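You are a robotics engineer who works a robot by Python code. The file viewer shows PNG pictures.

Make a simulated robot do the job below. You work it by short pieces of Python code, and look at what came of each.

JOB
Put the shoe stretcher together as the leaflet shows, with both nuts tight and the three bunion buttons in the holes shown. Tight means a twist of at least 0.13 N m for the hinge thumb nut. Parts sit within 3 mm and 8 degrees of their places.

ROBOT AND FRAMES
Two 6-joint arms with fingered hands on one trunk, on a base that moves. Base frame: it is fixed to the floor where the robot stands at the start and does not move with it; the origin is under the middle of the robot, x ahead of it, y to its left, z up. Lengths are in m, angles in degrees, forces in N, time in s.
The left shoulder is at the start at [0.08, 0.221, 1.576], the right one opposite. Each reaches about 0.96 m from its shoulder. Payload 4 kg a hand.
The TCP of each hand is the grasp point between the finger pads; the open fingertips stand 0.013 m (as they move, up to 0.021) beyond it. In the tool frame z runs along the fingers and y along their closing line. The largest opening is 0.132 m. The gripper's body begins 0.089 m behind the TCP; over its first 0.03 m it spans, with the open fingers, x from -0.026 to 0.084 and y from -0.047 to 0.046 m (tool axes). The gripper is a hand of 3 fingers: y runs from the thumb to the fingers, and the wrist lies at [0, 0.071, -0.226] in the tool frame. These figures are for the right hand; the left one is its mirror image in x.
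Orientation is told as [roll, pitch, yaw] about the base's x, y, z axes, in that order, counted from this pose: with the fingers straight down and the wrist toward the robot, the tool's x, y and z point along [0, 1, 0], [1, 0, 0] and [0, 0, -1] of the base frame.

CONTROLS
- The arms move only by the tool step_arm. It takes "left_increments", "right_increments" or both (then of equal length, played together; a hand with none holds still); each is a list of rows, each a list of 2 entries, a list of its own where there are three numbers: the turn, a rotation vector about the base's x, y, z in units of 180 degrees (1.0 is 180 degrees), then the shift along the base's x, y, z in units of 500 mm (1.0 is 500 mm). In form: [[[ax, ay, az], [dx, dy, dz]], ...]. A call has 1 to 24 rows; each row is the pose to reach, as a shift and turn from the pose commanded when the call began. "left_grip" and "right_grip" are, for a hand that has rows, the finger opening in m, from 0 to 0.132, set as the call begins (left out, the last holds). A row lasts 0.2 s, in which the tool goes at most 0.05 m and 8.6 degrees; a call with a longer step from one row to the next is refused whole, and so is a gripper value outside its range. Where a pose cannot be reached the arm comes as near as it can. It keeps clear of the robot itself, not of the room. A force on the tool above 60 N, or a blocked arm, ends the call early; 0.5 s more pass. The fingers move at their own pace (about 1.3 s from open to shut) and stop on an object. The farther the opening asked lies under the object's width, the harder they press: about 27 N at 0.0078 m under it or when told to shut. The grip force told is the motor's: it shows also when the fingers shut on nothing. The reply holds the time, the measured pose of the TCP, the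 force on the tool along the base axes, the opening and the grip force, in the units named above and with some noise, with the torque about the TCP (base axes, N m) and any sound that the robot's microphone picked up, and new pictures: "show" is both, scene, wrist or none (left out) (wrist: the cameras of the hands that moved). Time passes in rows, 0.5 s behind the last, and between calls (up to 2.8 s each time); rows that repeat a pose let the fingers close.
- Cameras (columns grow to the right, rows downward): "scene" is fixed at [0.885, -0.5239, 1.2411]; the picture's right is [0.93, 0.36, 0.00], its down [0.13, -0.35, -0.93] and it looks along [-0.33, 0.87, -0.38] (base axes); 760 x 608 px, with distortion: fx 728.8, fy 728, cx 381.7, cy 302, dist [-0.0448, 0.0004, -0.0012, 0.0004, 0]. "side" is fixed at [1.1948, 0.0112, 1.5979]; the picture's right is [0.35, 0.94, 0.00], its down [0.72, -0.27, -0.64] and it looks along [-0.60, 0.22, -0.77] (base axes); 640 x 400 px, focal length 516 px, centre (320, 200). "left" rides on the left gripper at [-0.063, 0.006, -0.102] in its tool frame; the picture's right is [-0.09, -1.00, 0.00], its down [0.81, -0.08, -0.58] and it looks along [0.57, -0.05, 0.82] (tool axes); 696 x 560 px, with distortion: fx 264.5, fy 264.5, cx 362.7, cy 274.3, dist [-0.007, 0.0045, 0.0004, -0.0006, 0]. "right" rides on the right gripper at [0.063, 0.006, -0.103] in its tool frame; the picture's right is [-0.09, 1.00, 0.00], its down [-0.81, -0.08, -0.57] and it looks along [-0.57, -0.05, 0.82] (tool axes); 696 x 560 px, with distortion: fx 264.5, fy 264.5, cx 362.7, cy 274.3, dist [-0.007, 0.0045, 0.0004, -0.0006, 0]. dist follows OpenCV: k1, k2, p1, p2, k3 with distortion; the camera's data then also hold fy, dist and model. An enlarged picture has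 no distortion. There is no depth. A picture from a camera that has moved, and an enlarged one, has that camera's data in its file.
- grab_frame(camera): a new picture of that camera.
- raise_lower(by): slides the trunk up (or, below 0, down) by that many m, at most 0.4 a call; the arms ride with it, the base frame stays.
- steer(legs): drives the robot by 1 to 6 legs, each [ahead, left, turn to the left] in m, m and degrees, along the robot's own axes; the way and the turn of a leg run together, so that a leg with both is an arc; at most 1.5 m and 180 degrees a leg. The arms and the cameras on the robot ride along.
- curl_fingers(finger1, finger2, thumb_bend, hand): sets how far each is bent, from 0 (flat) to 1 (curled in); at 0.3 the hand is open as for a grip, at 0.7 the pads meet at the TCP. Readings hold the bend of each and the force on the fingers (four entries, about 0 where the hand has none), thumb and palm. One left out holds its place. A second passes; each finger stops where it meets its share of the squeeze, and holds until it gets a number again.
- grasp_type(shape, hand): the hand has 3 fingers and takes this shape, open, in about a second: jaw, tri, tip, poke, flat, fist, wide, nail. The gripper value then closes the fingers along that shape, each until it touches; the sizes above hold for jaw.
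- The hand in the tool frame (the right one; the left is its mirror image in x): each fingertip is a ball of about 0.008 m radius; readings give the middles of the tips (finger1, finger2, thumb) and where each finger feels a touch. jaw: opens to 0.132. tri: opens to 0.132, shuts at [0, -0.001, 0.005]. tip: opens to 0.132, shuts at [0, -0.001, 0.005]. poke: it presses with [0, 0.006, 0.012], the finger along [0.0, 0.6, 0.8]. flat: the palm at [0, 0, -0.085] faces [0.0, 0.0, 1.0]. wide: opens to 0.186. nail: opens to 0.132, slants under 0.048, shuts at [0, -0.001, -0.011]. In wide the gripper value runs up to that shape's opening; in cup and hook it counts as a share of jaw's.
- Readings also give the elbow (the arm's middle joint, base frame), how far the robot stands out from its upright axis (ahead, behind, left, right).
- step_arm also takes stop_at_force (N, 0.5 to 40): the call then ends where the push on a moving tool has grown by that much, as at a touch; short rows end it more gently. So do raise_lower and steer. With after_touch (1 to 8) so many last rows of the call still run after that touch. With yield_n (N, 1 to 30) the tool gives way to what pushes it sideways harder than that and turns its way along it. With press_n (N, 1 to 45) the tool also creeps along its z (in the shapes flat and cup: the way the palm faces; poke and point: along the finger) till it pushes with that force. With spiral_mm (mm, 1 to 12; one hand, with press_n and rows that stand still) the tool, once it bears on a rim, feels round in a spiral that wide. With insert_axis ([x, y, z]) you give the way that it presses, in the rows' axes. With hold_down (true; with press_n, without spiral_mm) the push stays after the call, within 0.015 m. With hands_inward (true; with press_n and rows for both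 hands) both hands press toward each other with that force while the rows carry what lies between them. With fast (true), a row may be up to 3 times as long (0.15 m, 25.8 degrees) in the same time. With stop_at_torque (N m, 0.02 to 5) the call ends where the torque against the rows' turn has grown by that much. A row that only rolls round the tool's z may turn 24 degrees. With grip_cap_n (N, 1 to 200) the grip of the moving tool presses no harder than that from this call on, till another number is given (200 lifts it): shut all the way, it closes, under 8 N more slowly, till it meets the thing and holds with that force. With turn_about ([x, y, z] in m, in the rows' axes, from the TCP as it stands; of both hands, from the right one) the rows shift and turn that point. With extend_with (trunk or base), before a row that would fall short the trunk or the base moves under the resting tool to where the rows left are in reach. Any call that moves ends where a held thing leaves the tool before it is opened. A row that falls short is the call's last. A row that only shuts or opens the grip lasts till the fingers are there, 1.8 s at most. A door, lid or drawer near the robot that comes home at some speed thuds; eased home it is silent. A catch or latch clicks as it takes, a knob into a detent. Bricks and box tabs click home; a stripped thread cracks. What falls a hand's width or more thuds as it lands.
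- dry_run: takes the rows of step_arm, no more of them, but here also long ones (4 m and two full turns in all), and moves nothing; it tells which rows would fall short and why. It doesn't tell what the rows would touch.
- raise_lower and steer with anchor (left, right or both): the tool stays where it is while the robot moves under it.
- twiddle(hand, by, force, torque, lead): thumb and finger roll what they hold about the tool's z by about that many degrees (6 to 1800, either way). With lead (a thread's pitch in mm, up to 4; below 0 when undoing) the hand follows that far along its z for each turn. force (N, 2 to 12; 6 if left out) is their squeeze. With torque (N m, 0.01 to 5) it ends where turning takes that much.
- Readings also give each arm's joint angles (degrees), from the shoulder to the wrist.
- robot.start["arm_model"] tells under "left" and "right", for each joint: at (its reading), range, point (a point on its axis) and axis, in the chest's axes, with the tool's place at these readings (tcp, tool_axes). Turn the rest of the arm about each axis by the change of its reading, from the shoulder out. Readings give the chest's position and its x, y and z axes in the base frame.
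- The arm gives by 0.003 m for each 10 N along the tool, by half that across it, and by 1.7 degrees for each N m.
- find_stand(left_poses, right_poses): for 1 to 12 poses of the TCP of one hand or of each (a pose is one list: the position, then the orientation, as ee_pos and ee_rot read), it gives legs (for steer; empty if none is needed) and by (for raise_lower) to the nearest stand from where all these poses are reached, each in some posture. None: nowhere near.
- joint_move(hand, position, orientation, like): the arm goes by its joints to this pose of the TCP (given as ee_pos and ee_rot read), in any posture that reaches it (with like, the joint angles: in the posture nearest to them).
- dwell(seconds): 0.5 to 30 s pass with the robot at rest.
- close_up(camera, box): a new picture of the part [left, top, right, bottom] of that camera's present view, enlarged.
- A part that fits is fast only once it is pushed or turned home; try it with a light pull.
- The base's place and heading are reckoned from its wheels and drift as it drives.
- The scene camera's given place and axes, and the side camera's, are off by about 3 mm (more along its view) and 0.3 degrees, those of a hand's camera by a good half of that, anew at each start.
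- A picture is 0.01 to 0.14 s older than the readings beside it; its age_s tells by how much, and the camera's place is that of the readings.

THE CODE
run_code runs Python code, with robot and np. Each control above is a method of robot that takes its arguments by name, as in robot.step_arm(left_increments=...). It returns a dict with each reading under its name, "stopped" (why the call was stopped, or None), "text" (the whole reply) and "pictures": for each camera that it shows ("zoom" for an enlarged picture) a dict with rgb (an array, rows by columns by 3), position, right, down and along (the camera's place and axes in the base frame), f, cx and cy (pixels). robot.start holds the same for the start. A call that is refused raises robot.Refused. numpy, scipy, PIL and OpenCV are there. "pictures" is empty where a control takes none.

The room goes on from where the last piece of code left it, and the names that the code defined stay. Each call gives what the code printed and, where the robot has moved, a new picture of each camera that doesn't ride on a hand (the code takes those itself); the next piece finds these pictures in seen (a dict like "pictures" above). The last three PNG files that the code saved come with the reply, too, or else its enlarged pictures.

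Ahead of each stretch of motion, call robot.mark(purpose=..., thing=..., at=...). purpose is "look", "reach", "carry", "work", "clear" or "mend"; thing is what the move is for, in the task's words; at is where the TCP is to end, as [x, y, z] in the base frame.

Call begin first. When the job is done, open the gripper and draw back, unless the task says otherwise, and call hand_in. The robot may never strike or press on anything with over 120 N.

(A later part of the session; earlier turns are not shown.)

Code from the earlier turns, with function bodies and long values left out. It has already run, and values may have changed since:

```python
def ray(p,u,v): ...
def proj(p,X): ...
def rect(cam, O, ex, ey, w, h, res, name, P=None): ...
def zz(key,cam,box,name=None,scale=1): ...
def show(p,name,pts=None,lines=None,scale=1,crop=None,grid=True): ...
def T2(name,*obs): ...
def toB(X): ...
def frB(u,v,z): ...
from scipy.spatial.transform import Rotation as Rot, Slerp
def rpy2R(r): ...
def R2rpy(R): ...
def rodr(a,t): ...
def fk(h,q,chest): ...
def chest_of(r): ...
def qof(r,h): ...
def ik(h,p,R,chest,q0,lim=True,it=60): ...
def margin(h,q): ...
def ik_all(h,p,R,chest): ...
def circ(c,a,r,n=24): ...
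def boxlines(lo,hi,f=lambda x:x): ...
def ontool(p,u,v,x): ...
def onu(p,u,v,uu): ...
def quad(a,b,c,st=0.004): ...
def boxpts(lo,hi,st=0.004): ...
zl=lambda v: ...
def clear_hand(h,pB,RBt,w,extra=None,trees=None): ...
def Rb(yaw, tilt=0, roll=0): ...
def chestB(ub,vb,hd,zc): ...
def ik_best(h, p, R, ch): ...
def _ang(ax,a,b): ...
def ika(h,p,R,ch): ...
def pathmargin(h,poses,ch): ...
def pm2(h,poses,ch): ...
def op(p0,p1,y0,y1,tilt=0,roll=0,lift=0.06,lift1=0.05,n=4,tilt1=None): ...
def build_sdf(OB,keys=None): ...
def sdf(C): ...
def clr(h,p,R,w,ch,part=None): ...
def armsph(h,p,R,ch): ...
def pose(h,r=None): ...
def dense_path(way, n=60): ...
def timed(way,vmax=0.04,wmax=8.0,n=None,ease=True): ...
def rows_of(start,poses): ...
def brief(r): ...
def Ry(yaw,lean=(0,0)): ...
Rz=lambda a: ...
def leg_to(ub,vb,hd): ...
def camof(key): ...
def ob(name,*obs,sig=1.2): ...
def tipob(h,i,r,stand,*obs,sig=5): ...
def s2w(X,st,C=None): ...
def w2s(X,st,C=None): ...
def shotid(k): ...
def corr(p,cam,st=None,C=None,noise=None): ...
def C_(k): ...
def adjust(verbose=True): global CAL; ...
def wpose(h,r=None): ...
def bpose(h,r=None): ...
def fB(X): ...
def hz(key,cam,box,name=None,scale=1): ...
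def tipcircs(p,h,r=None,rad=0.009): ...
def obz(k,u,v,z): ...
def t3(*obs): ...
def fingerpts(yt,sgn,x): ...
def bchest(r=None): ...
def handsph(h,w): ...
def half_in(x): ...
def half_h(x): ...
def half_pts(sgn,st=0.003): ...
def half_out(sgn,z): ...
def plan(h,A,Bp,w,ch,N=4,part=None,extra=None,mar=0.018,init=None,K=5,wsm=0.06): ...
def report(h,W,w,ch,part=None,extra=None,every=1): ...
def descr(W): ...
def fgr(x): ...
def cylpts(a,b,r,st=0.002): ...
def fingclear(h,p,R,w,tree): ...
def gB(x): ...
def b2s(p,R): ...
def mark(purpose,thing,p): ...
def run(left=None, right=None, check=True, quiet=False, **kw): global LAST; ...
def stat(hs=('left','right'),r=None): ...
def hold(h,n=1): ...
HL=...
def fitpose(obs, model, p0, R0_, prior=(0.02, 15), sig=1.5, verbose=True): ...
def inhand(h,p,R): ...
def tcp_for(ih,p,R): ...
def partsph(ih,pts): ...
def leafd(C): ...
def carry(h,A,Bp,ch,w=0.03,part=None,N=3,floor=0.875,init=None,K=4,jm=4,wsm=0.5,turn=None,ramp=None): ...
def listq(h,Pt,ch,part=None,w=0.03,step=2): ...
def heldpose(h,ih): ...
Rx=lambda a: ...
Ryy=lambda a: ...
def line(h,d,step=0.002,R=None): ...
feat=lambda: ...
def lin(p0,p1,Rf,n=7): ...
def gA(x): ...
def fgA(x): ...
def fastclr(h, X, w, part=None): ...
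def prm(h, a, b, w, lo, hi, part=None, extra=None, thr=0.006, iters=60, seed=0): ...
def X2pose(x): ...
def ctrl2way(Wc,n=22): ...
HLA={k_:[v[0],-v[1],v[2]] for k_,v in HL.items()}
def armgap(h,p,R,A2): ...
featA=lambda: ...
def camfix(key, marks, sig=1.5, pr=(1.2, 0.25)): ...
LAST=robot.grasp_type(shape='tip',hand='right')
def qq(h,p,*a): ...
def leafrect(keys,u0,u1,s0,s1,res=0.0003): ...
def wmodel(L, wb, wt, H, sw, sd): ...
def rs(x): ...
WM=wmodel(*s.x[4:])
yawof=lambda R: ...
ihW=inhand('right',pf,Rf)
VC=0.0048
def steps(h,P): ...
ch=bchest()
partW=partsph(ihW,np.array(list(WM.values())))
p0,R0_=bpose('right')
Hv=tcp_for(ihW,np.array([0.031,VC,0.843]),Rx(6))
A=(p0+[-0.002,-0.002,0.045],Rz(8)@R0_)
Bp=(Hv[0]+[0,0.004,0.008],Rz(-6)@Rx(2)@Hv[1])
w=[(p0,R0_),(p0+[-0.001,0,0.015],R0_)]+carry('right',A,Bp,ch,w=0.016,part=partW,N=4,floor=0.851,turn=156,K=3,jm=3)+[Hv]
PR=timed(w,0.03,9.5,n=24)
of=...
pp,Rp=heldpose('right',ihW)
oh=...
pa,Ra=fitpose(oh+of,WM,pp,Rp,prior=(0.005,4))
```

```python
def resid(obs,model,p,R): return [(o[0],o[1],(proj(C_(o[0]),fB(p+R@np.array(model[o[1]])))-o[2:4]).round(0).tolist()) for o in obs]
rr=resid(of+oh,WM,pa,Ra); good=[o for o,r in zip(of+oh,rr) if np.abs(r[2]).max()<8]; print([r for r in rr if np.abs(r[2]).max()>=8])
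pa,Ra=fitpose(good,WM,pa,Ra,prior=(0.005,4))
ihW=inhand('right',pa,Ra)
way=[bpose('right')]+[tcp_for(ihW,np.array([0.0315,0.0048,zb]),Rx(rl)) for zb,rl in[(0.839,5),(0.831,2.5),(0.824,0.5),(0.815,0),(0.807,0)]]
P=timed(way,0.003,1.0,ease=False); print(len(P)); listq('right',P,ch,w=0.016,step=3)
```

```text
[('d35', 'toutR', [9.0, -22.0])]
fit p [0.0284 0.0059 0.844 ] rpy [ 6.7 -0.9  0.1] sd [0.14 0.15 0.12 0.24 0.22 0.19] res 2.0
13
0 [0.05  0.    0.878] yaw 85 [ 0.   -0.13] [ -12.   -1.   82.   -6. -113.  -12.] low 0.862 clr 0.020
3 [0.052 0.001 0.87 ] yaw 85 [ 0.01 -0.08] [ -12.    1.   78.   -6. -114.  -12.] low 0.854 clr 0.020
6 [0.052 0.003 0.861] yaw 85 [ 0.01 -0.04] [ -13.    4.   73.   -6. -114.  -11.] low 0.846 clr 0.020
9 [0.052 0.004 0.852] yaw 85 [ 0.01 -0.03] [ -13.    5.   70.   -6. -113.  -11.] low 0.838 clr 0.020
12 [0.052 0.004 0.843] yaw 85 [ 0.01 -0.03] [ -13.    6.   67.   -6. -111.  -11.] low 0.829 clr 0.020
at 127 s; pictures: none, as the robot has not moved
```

```python
way=[bpose('right')]+[tcp_for(ihW,np.array([0.0315,0.0048,zb]),Rx(rl)) for zb,rl in[(0.840,5.2),(0.831,2.8),(0.824,0.8),(0.811,0)]]
P=timed(way,0.003,1.0,ease=False)
run(right=P,stop_at_force=4)
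hz('r36','right',[230,110,490,380],'a.png'); zz('s36','scene',[360,395,480,515],'b.png'); zz('d36','side',[185,230,295,310],'c.png')
```

```text
t 129.9 stopped: None
  right [0.0524 0.0043 0.847 ] yaw 85.3 lean [ 0.01  -0.032] F [-0.6  0.1  1. ] M [ 0.05 -0.    0.  ] w 0.0154 g 11.9 q [ -13.    5.   70.   -6. -112.  -11.]
at 130 s; pictures: scene, side, a.png, b.png, c.png
```

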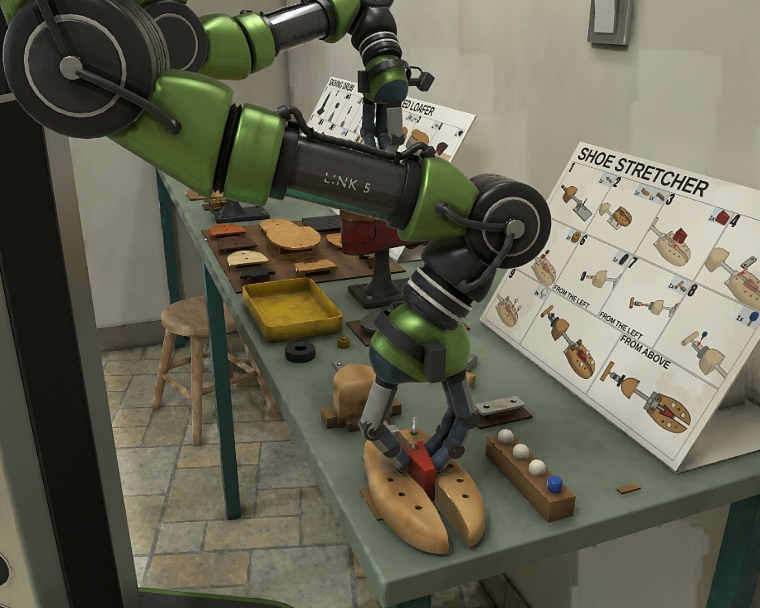

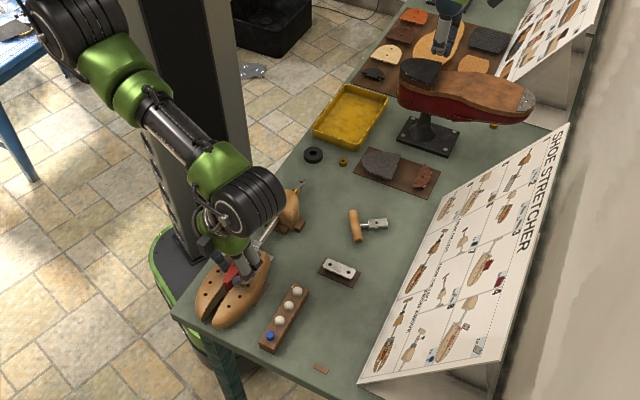

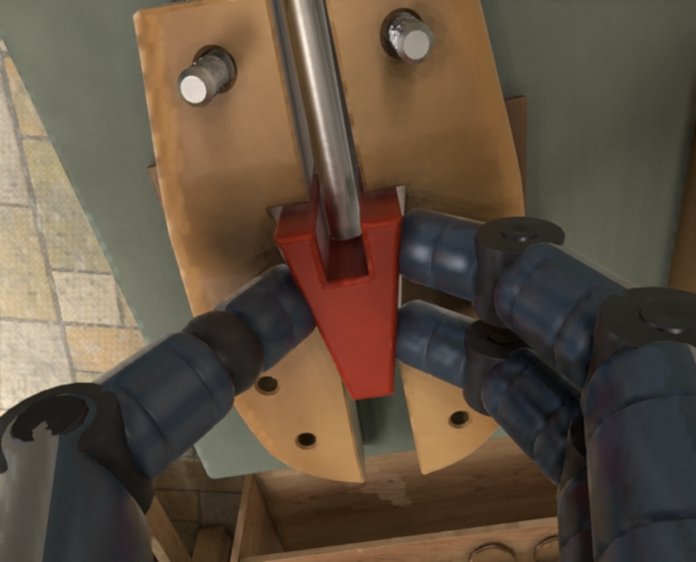

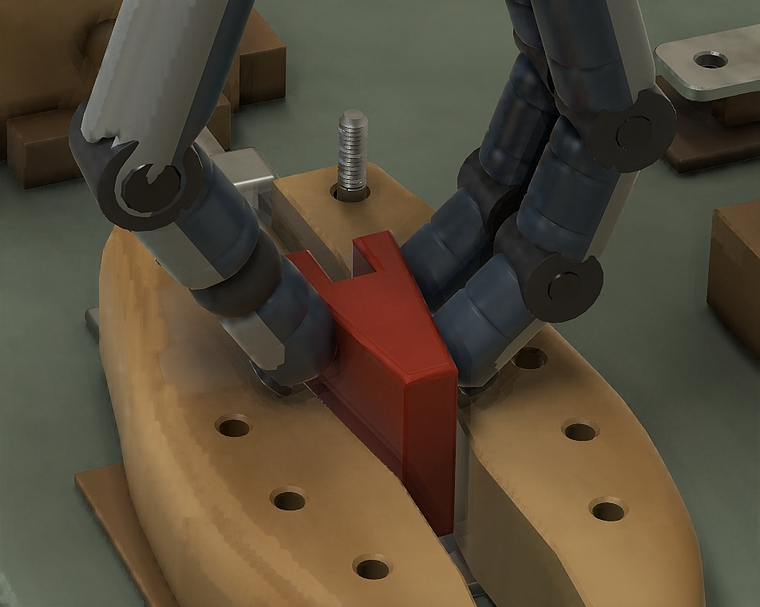

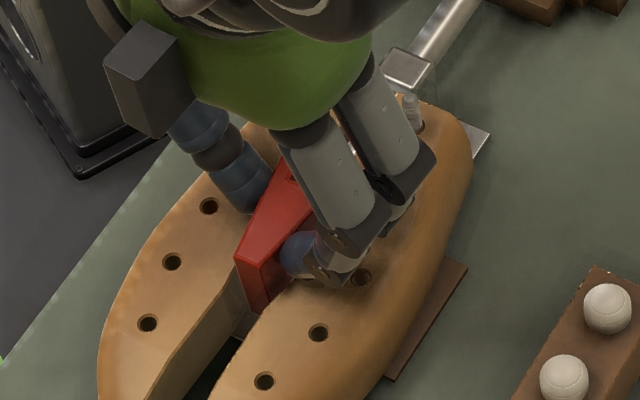

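```python
p0,R0_=bpose('right')
mark('clear','red wedge',[0.072,0.0045,0.852])
Rp=Rb(88,0,-1.5)
P=[(p0,R0_),(p0+[0,0,0.001],R0_)]+timed([(p0+[0,0,0.001],R0_),(p0+[0.003,0,0.005],R0_),(np.array([0.074,0.0045,0.851]),Rp)],0.008,2)
run(right=P,right_grip=0.108)
print(LAST['right_fingertips'])
hz('r37','right',[170,110,560,420],'a.png'); zz('s37','scene',[335,400,515,570],'b.png'); zz('d37','side',[170,240,310,335],'c.png')
```

```text
t 133.2 stopped: None
  right [0.0736 0.0039 0.8501] yaw 87.7 lean [ 0.004 -0.025] F [-0.4 -0.  -0.7] M [ 0.03  0.03 -0.03] w 0.1069 g 0.1 q [ -11.    5.   69.  -10. -112.  -15.]
[[0.012, 0.0617, 0.0047], [-0.0128, 0.0609, 0.006], [0.0001, -0.0631, 0.0043]]
at 133 s; pictures: scene, side, a.png, b.png, c.png
```

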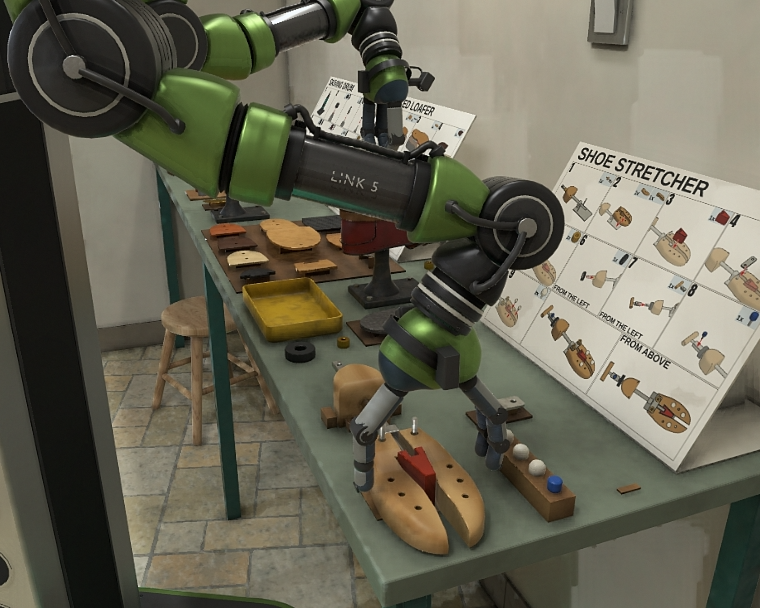

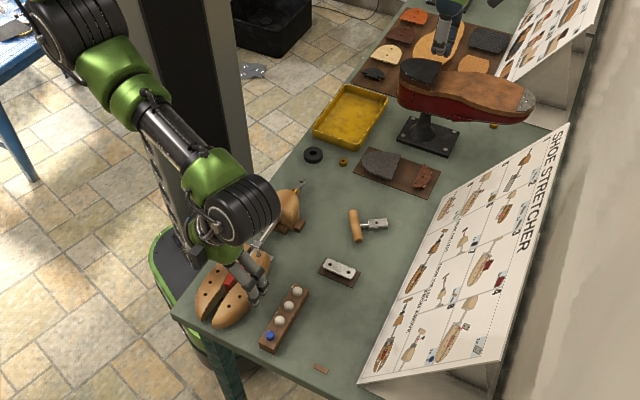

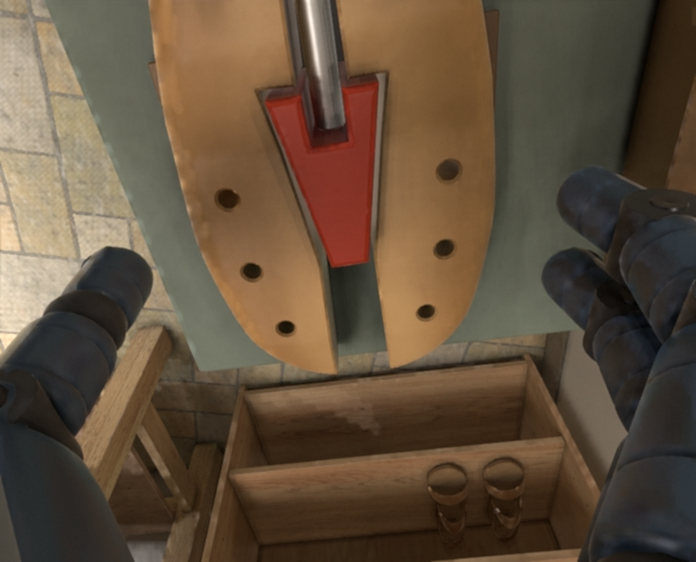

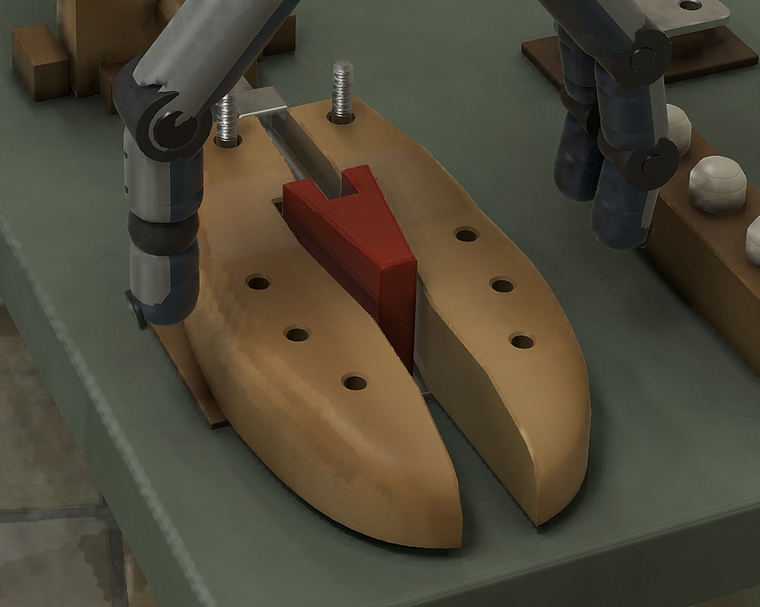

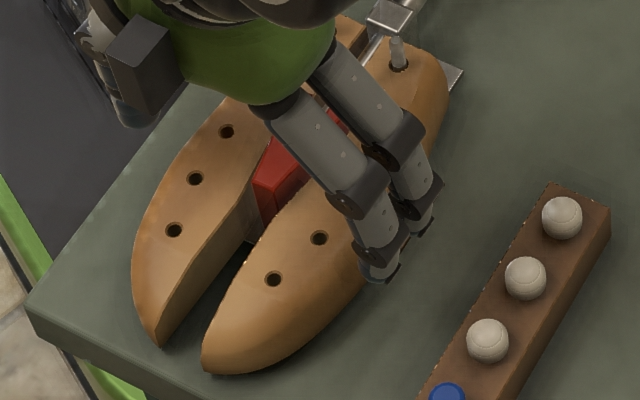

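```python
camfix('r37',[((0.0565,-0.0264,0.8313),228,199),((0.0804,-0.0254,0.8312),251,271),((0.1035,-0.0192,0.8311),286,327),((0.0569,0.0351,0.8314),448,169),((0.0807,0.034,0.8308),444,248),((0.1042,0.0278,0.8313),427,312),((0.0292,-0.0111,0.8357),255,88),((0.0292,0.0205,0.8361),390,71)])
o=[('s37','toutR',283,185),('s37','tinR',313,178),('s37','tinL',343,169),('s37','toutL',369,165),('s37','ttipR',381,267),('s37','ttipL',417,259),('s37','tendR',329,199),('s37','tendL',359,193),
('r37','toutR',265,100),('r37','toutL',379,83),('r37','tendR',305,152),('r37','tendL',351,146),('r37','ttipR',331,267),('r37','ttipL',369,263),('d37','ttipR',252,179),('d37','ttipL',272,188)]
pw,Rw=fitpose(o,WM,np.array([0.0315,0.0048,0.803]),np.eye(3),prior=(0.005,4))
for nm,px in[('A',[(178,185),(196,243),(224,305)]),('B',[(495,150),(493,220),(482,280)])]:
    for z in(0.815,0.822): print(nm,z,[obz('r37',u,v,z)[:2].round(4).tolist() for u,v in px])
```

```text
shot [ 0.82 -0.19 -0.43  0.07  0.15 -0.07] res 1.0
fit p [0.0311 0.0048 0.8045] rpy [ 0.5 -0.7  0.9] sd [0.31 0.73 0.21 1.1  0.45 0.29] res 3.4
A 0.815 [[0.0563, -0.0448], [0.0766, -0.0455], [0.1026, -0.0432]]
A 0.822 [[0.054, -0.042], [0.0732, -0.0427], [0.0979, -0.0406]]
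B 0.815 [[0.0589, 0.0522], [0.0821, 0.0528], [0.1053, 0.05]]
B 0.822 [[0.0564, 0.0501], [0.0785, 0.0506], [0.1005, 0.048]]
at 133 s; pictures: none, as the robot has not moved
```

```python
mark('work','toe halves',[0.072,0.0045,0.821])
P=timed([bpose('right'),(np.array([0.072,0.0042,0.821]),Rb(90))],0.008,2)
run(right=P,right_grip=0.118,stop_at_force=4)
if LAST['stopped'] is None:
    run(right=hold('right',6),right_grip=0.08,grip_cap_n=4)
    print(LAST['right_fingertips'],LAST['right_finger forces'])
hz('r38','right',[170,130,560,440],'a.png'); zz('s38','scene',[335,400,515,570],'b.png'); zz('d38','side',[170,240,310,335],'c.png')
```

```text
t 134.9 stopped: None
  right [0.0719 0.0047 0.8204] yaw 90.4 lean [-0.007  0.002] F [ 0.  -0.4 -0.5] M [-0.01  0.01 -0.02] w 0.1175 g 0.1 q [ -12.    9.   59.  -11. -106.  -16.]
t 137.8 stopped: None
  right [0.0718 0.0047 0.8204] yaw 90.4 lean [-0.007  0.002] F [0.7 1.4 0.3] M [ 0.04  0.   -0.01] w 0.0828 g 0.1 q [ -12.    9.   59.  -11. -106.  -16.]
[[0.0114, 0.0489, 0.0048], [-0.0119, 0.0481, 0.005], [0.0009, -0.0498, 0.0044]] [3.2, 1.6, 0.1, 0.0, 4.1, 0.0]
at 138 s; pictures: scene, side, a.png, b.png, c.png
```

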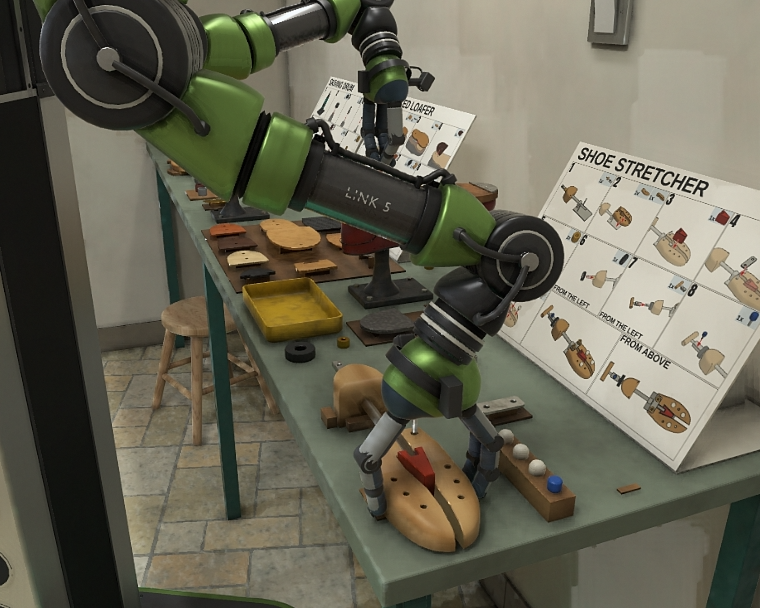

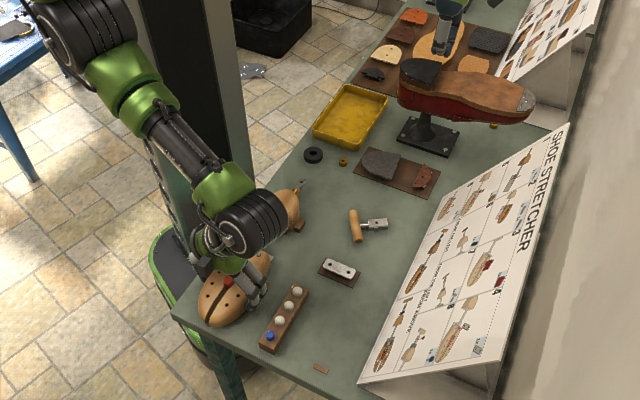

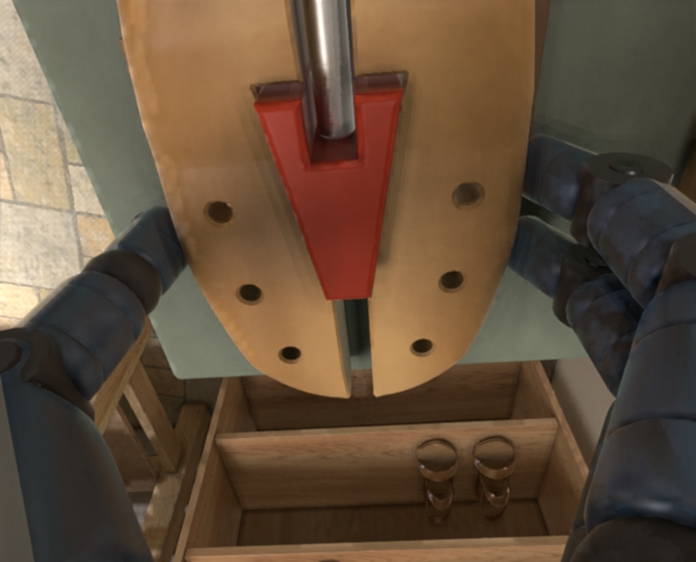

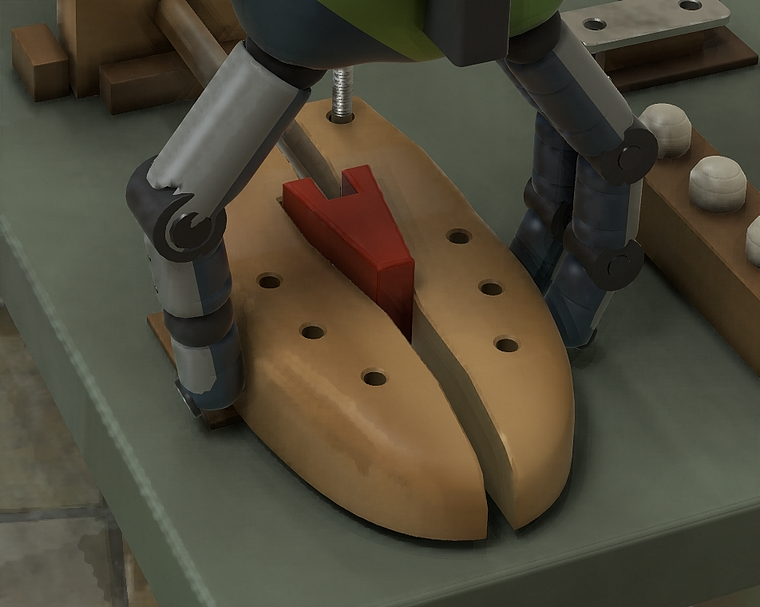

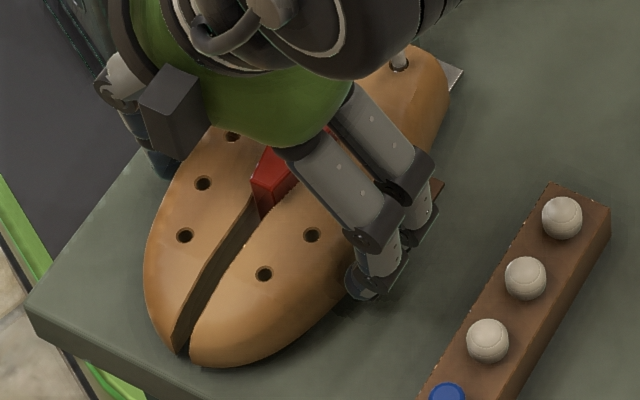

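```python
HO={}
for n,a,b in [('A1',(269,280),(232,136)),('A2',(313,330),(203,183)),('A3',(375,377),(185,235)),('B2',(490,288),(312,234)),('B3',(506,344),(264,274))]:
    X,r=t3(('s38',)+a,('d38',)+b); HO[n]=X; print(n,X.round(4),np.round(r,1))
HO['B1']=obz('s38',458,236,0.8313); print(HO['B1'])
for s_,M,pp in(('A',HLA,(0,-0.013)),('B',HL,(0,0.0225))):
    d=HO[s_+'3'][:2]-pp; print(s_,np.degrees(np.arctan2(d[1],d[0])-np.arctan2(M['h3'][1],M['h3'][0])).round(2))
zz('s38p','scene',[460,385,540,440],'a.png'); zz('d38p','side',[308,248,372,292],'b.png')
```

```text
A1 [ 0.0572 -0.0233  0.8311] [0.3 0.3]
A2 [ 0.0811 -0.0211  0.8313] [0. 0.]
A3 [ 0.104  -0.0141  0.8312] [0.1 0.1]
B2 [0.0807 0.0303 0.8309] [0. 0.]
B3 [0.1041 0.023  0.8311] [0.1 0.1]
[0.057  0.0326 0.8313]
A 0.48
B -0.81
at 138 s; pictures: a.png, b.png
```

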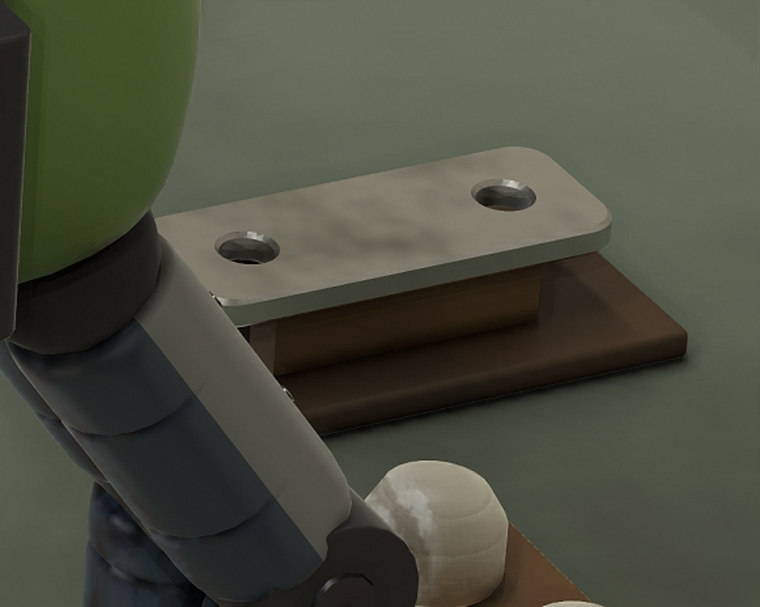

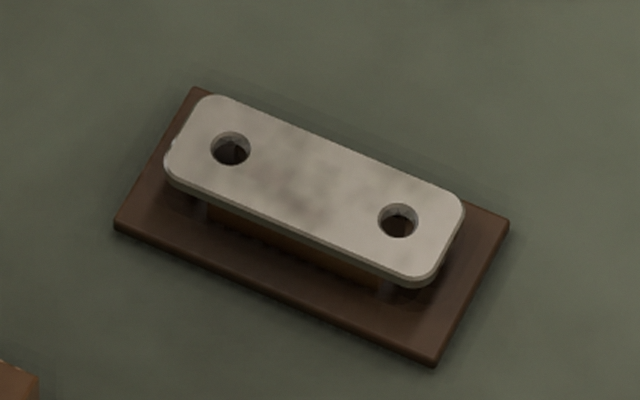

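```python
h1,r1=t3(('s38p',247,246),('d38p',230,148)); h2,r2=t3(('s38p',503,194),('d38p',398,220)); print(h1.round(4),h2.round(4),r1,r2)
for px in[(165,158),(196,100),(300,125),(300,231),(462,215),(432,270)]: print(px,obz('d38p',*px,h1[2]).round(4))
print('thick',obz('s38p',430,272,h1[2]).round(4))
cP=(h1+h2)/2; ch=bchest()
p0,R0_=bpose('right'); A=(p0+[0,0,0.036],Rb(86,0,-3)); Bp=(cP+[0,0,0.033],Rb(0))
w=[(p0,R0_),(p0+[0,0,0.003],R0_)]+carry('right',A,Bp,ch,w=0.1,N=4,floor=0.858,turn=-86,K=3,jm=3)
PR=timed(w,0.025,7.5); PR=[(p0,R0_)]+PR; listq('right',PR,ch,w=0.1,step=1); print(steps('right',PR))
from scipy.spatial import cKDTree
def world_pts():
    L=[cylpts([0,-0.013,0.838],[0,-0.013,0.8563],0.003),cylpts([0,0.0225,0.838],[0,0.0225,0.8563],0.003),boxpts([0.031,-0.008,0.83],[0.077,0.018,0.842]),boxpts([-0.011,-0.03,0.803],[0.04,0.04,0.838]),boxpts([0.02,-0.038,0.803],[0.125,0.047,0.830]),
       boxpts([0.014,0.1,0.8],[0.1335,0.1276,0.823]),boxpts([0.021,0.106,0.823],[0.126,0.122,0.837]),boxpts([-0.0285,-0.004,0.803],[-0.0135,0.014,0.837]),boxpts([-0.15,-0.028,0.803],[-0.095,0.038,0.852]),cylpts([-0.2,0.005,0.826],[0.04,0.005,0.826],0.004)]
    return L
TW=cKDTree(np.vstack(world_pts())); print([round(fingclear('right',p,R,0.1,TW),3) for p,R in PR])
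```

```text
[-0.0514  0.1368  0.8178] [-0.0515  0.1728  0.8177] [0.1, 0.1] [0.1, 0.1]
(165, 158) [-0.0435  0.1265  0.8178]
(196, 100) [-0.0582  0.126   0.8178]
(300, 125) [-0.0622  0.1467  0.8178]
(300, 231) [-0.0405  0.1571  0.8178]
(462, 215) [-0.0579  0.1835  0.8178]
(432, 270) [-0.0441  0.1834  0.8178]
thick [-0.0381  0.1545  0.8178]
0 [0.072 0.005 0.82 ] yaw 90 [-0.01  0.  ] [ -12.   10.   57.  -11. -106.  -15.] low 0.806 clr 0.020
1 [0.072 0.005 0.832] yaw 89 [-0.01 -0.01] [ -12.    8.   62.  -10. -108.  -15.] low 0.817 clr 0.020
2 [0.072 0.005 0.851] yaw 87 [-0.   -0.04] [ -11.    5.   69.   -9. -111.  -14.] low 0.835 clr 0.020
3 [0.069 0.008 0.872] yaw 81 [-0.01 -0.1 ] [ -10.    3.   77.   -5. -113.   -9.] low 0.852 clr 0.020
4 [0.062 0.019 0.885] yaw 74 [-0.03 -0.15] [ -11.    1.   81.   -0. -113.   -1.] low 0.862 clr 0.020
5 [0.053 0.031 0.894] yaw 67 [-0.05 -0.19] [ -11.    0.   84.    5. -112.    7.] low 0.868 clr 0.020
6 [0.042 0.045 0.902] yaw 60 [-0.07 -0.2 ] [ -13.    1.   84.   10. -112.   16.] low 0.876 clr 0.020
7 [0.03  0.06  0.905] yaw 52 [-0.08 -0.2 ] [ -14.    2.   83.   15. -110.   25.] low 0.880 clr 0.020
8 [0.018 0.075 0.905] yaw 45 [-0.08 -0.17] [ -15.    4.   81.   19. -108.   33.] low 0.881 clr 0.020
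9 [0.005 0.09  0.904] yaw 37 [-0.07 -0.15] [ -16.    7.   78.   24. -105.   41.] low 0.881 clr 0.020
10 [-0.008  0.104  0.901] yaw 30 [-0.06 -0.12] [ -17.    9.   74.   28. -102.   49.] low 0.880 clr 0.020
11 [-0.02   0.118  0.894] yaw 23 [-0.05 -0.09] [-18.  11.  69.  31. -98.  56.] low 0.875 clr 0.020
12 [-0.031  0.131  0.884] yaw 16 [-0.03 -0.06] [-19.  14.  64.  34. -93.  61.] low 0.867 clr 0.020
13 [-0.041  0.142  0.871] yaw 9 [-0.02 -0.03] [-20.  16.  58.  37. -87.  66.] low 0.856 clr 0.020
14 [-0.048  0.151  0.859] yaw 3 [-0.01 -0.01] [-20.  19.  52.  39. -81.  69.] low 0.844 clr 0.020
15 [-0.051  0.155  0.851] yaw -0 [-0. -0.] [-21.  20.  48.  41. -78.  71.] low 0.837 clr 0.020
[0.021 7.415]
[np.float64(0.006), np.float64(0.006), np.float64(0.011), np.float64(0.024), np.float64(0.025), np.float64(0.027), np.float64(0.023), np.float64(0.024), np.float64(0.032), np.float64(0.051), np.float64(0.056), np.float64(0.047), np.float64(0.037), np.float64(0.026), np.float64(0.019), np.float64(0.018)]
at 138 s; pictures: none, as the robot has not moved
```

```python
mark('reach','hinge plate',cP+[0,0,0.004])
run(right=PR,right_grip=0.1,grip_cap_n=12)
hz('r39','right',[230,130,500,380],'a.png'); zz('s39','scene',[335,400,515,570],'b.png'); zz('d39','side',[170,240,310,335],'c.png')
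```

```text
t 141.8 stopped: None
  right [-0.051   0.1541  0.8517] yaw -0.1 lean [-0.003  0.002] F [0.1 0.1 0.5] M [ 0.   -0.01  0.  ] w 0.1007 g 0.0 q [-21.  18.  51.  40. -79.  72.]
at 142 s; pictures: scene, side, a.png, b.png, c.png
```

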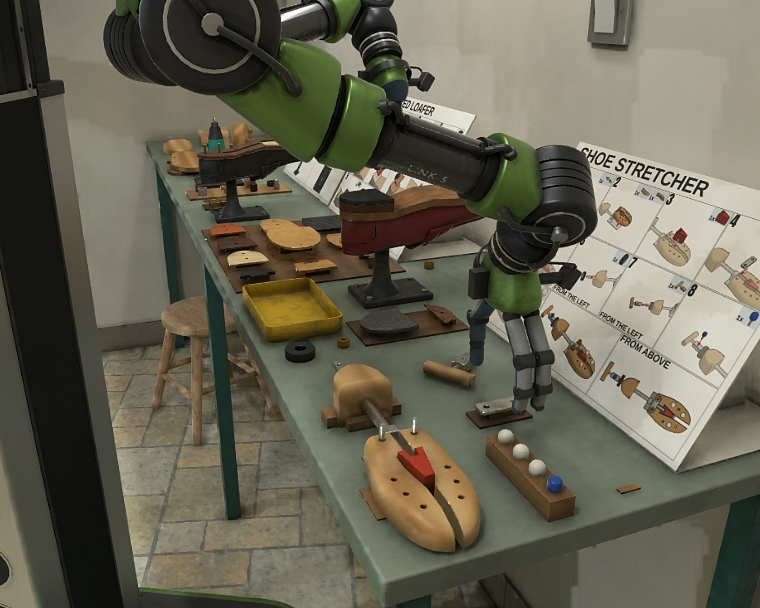

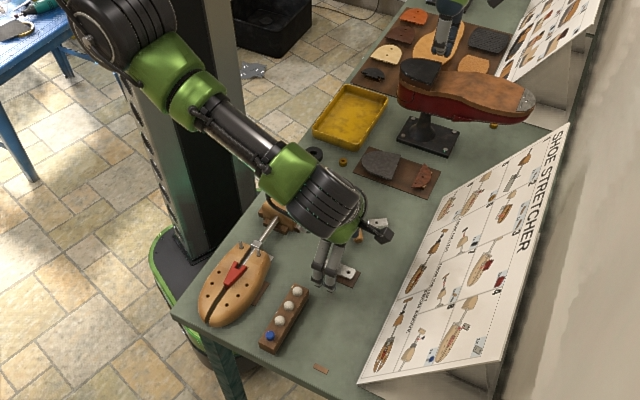

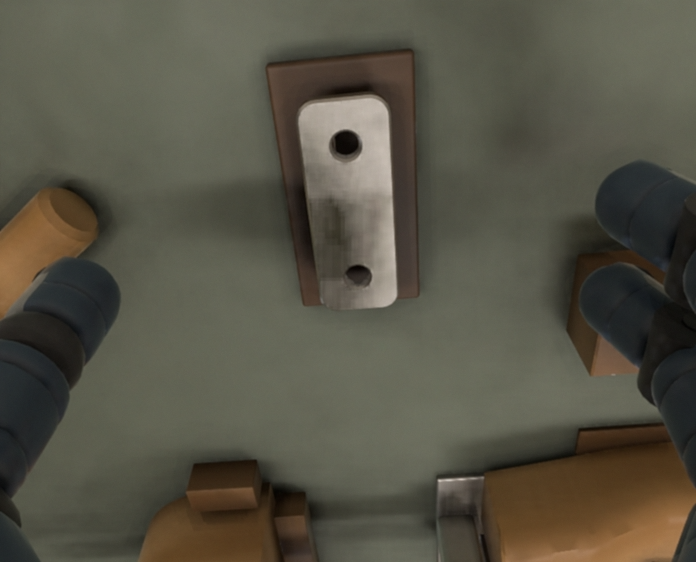

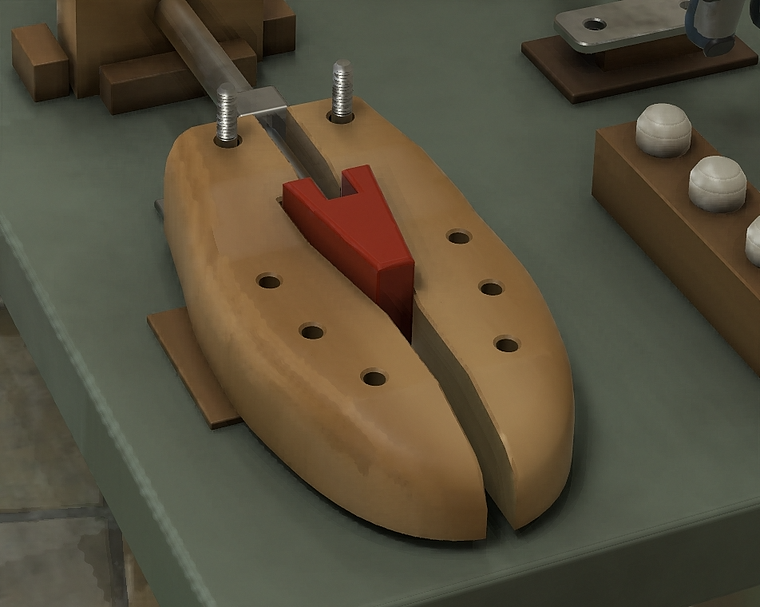

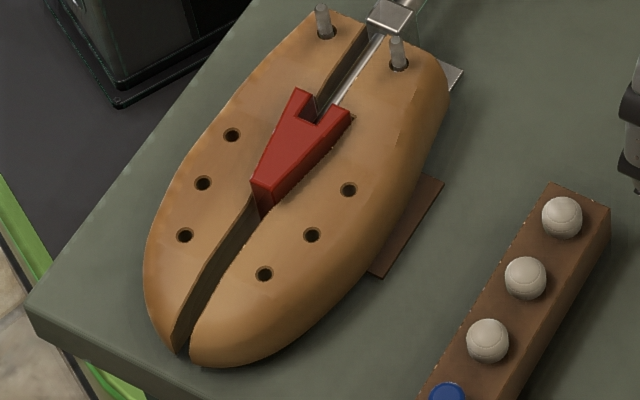

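```python
a=obz('r39',346,145,0.8177); b=obz('r39',358,276,0.8178); print(a.round(4),b.round(4),np.linalg.norm(a-b))
zz('s39p','scene',[455,335,565,435]); zz('d39p','side',[290,235,380,300])
for k in('s39p','d39p'):
    T,cs=tipcircs(C_(k),'right',rad=0.0083); show(C_(k),{'s':'a','d':'b','r':'c'}[k[0]]+'.png',lines=cs)
print([toB(t).round(4) for t in T])
```

```text
[-0.0509  0.1722  0.8177] [-0.051   0.1363  0.8178] 0.035881183149425955
[array([0.0073, 0.1653, 0.8467]), array([0.0066, 0.1418, 0.8464]), array([-0.1096,  0.1535,  0.8473])]
at 142 s; pictures: a.png, b.png
```

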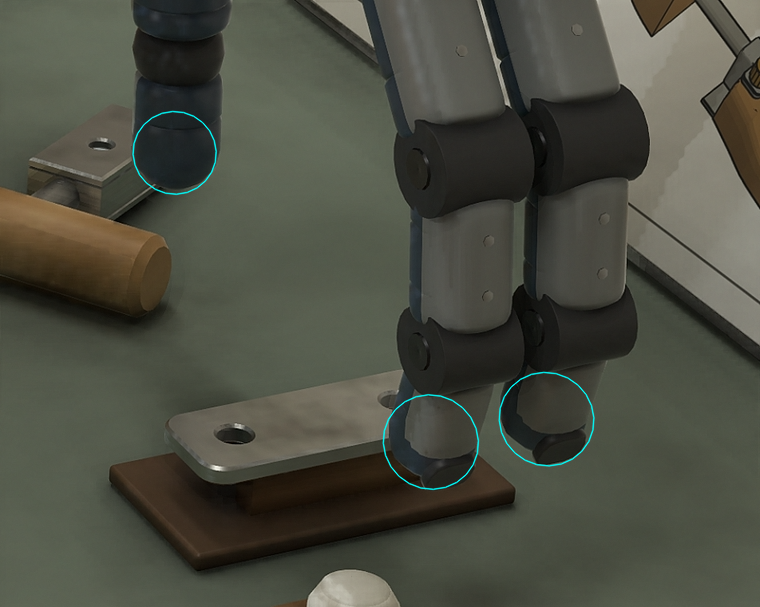

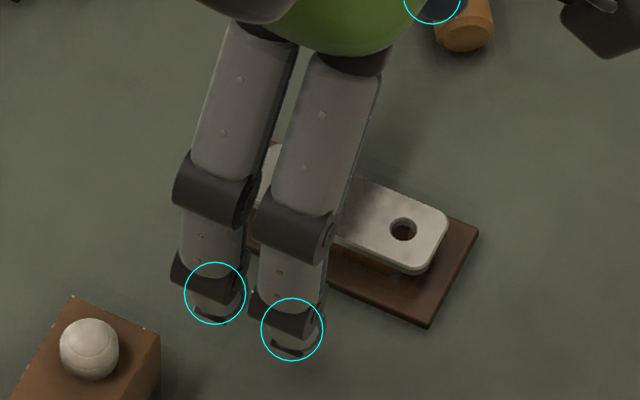

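```python
tg=np.array([-0.0506,0.1545,0.8210])
P=timed([bpose('right'),(tg,Rb(0))],0.008,3)
run(right=P,right_grip=0.036,stop_at_force=4)
if LAST['stopped'] is None:
    run(right=hold('right',5),right_grip=0.0,grip_cap_n=10)
    print(LAST['right_fingertips'],LAST['right_finger forces'])
hz('r40','right',[230,130,500,380],'a.png'); zz('s40','scene',[455,355,555,440],'b.png'); zz('d40','side',[290,235,380,300],'c.png')
```

```text
t 143.8 stopped: None
  right [-0.0509  0.1558  0.8198] yaw -0.1 lean [-0.003 -0.003] F [-0.5 -0.9  0.4] M [-0.02  0.03  0.03] w 0.0352 g 0.1 q [-21.  24.  37.  42. -72.  65.]
t 146.0 stopped: None
  right [-0.0509  0.1556  0.8197] yaw -0.1 lean [-0.003 -0.002] F [-0.4 -0.1  0.2] M [ 0.   -0.03 -0.01] w 0.0194 g 10.5 q [-21.  24.  37.  42. -72.  65.]
[[0.012, 0.0179, 0.0055], [-0.0125, 0.0171, 0.0046], [0.0, -0.0172, 0.0031]] [4.3, 4.9, 0.1, 0.0, 9.1, 0.0]
at 146 s; pictures: scene, side, a.png, b.png, c.png
```

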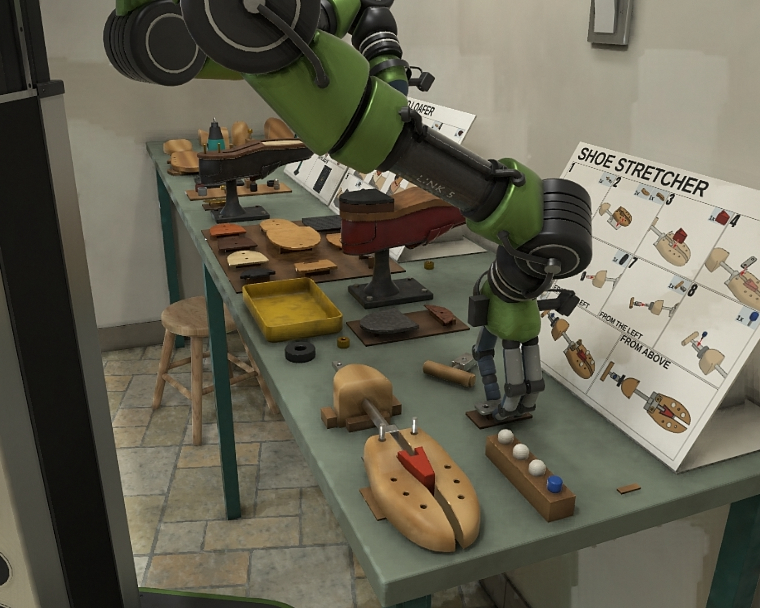

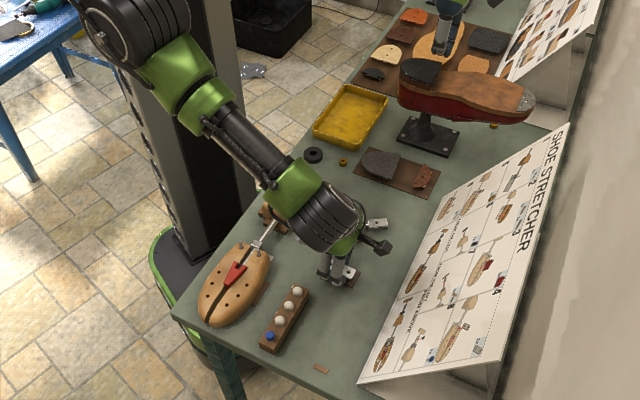

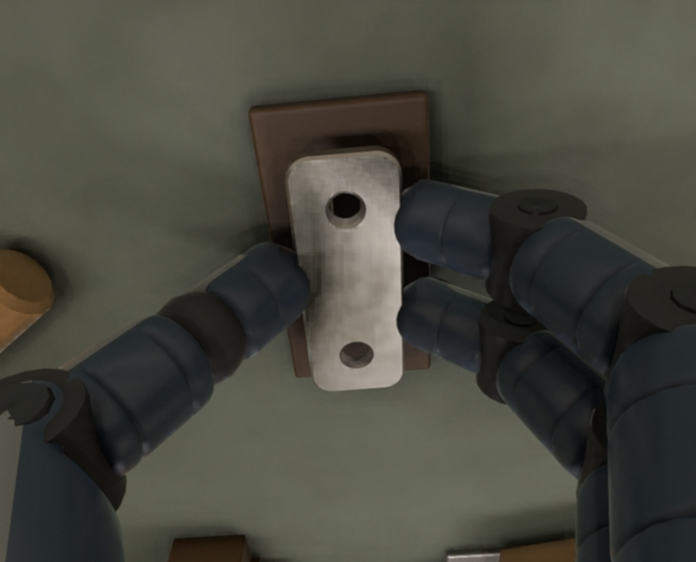

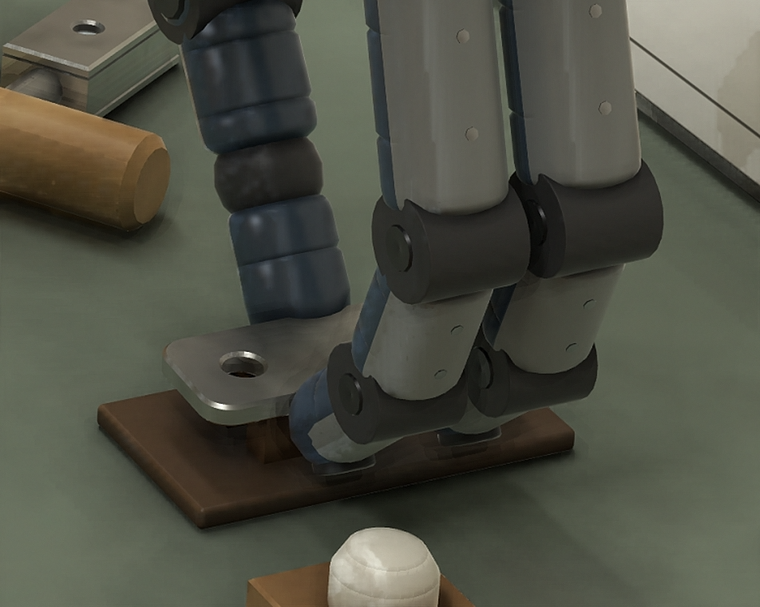

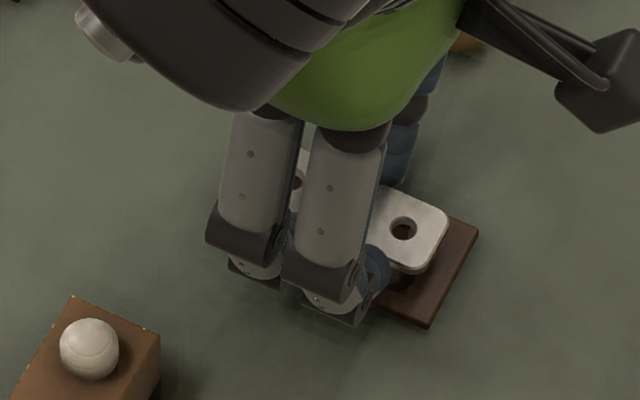

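```python
PM={'hA':(0,-0.018,0),'hB':(0,0.018,0)}
pA,_=t3(('s39',227,88),('d39',322,8)); pB,_=t3(('s39',343,65),('d39',395,39)); print(pA,pB)
ihP=inhand('right',cP,np.eye(3)); p0,R0_=bpose('right'); off=p0-cP
cF=np.array([0.0,0.0047,0.8655])
w=[(p0,R0_),(p0+[0,0,0.014],R0_),(np.array([-0.040,0.135,0.858])+off,R0_),(np.array([-0.015,0.085,0.874])+off,R0_),(np.array([-0.002,0.03,0.874])+off,R0_),(cF+off,R0_)]
PR=timed(w,0.024,6); print([round(fingclear('right',p,R,0.02,TW),3) for p,R in PR]); listq('right',PR,ch,w=0.02,step=3)
mark('carry','hinge plate',np.array([0,0.0047,0.848])+off)
run(right=PR)
hz('r41','right',[260,150,460,340],'a.png'); zz('s41','scene',[355,385,445,460],'b.png'); zz('d41','side',[210,215,290,275],'c.png')
```

```text
[-0.0002 -0.013   0.8553] [0.     0.0225 0.8558]
[np.float64(0.028), np.float64(0.032), np.float64(0.032), np.float64(0.032), np.float64(0.031), np.float64(0.032), np.float64(0.016), np.float64(0.011), np.float64(0.01), np.float64(0.009)]
0 [-0.051  0.156  0.83 ] yaw -0 [-0. -0.] [-21.  23.  39.  42. -73.  67.] low 0.816 clr 0.020
3 [-0.029  0.117  0.869] yaw -0 [-0. -0.] [-17.  12.  64.  39. -85.  73.] low 0.855 clr 0.020
6 [-0.006  0.054  0.876] yaw -0 [-0. -0.] [-12.   2.  77.  38. -91.  71.] low 0.862 clr 0.020
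9 [0.001 0.006 0.867] yaw -0 [-0. -0.] [ -9.  -5.  83.  37. -93.  68.] low 0.853 clr 0.020
t 148.6 stopped: None
  right [0.0009 0.0067 0.8691] yaw -0.1 lean [-0.    -0.005] F [ 0.1 -0.9 -0.6] M [-0.01 -0.01  0.01] w 0.0194 g 10.1 q [ -8.  -6.  84.  38. -93.  68.]
at 149 s; pictures: scene, side, a.png, b.png, c.png
```

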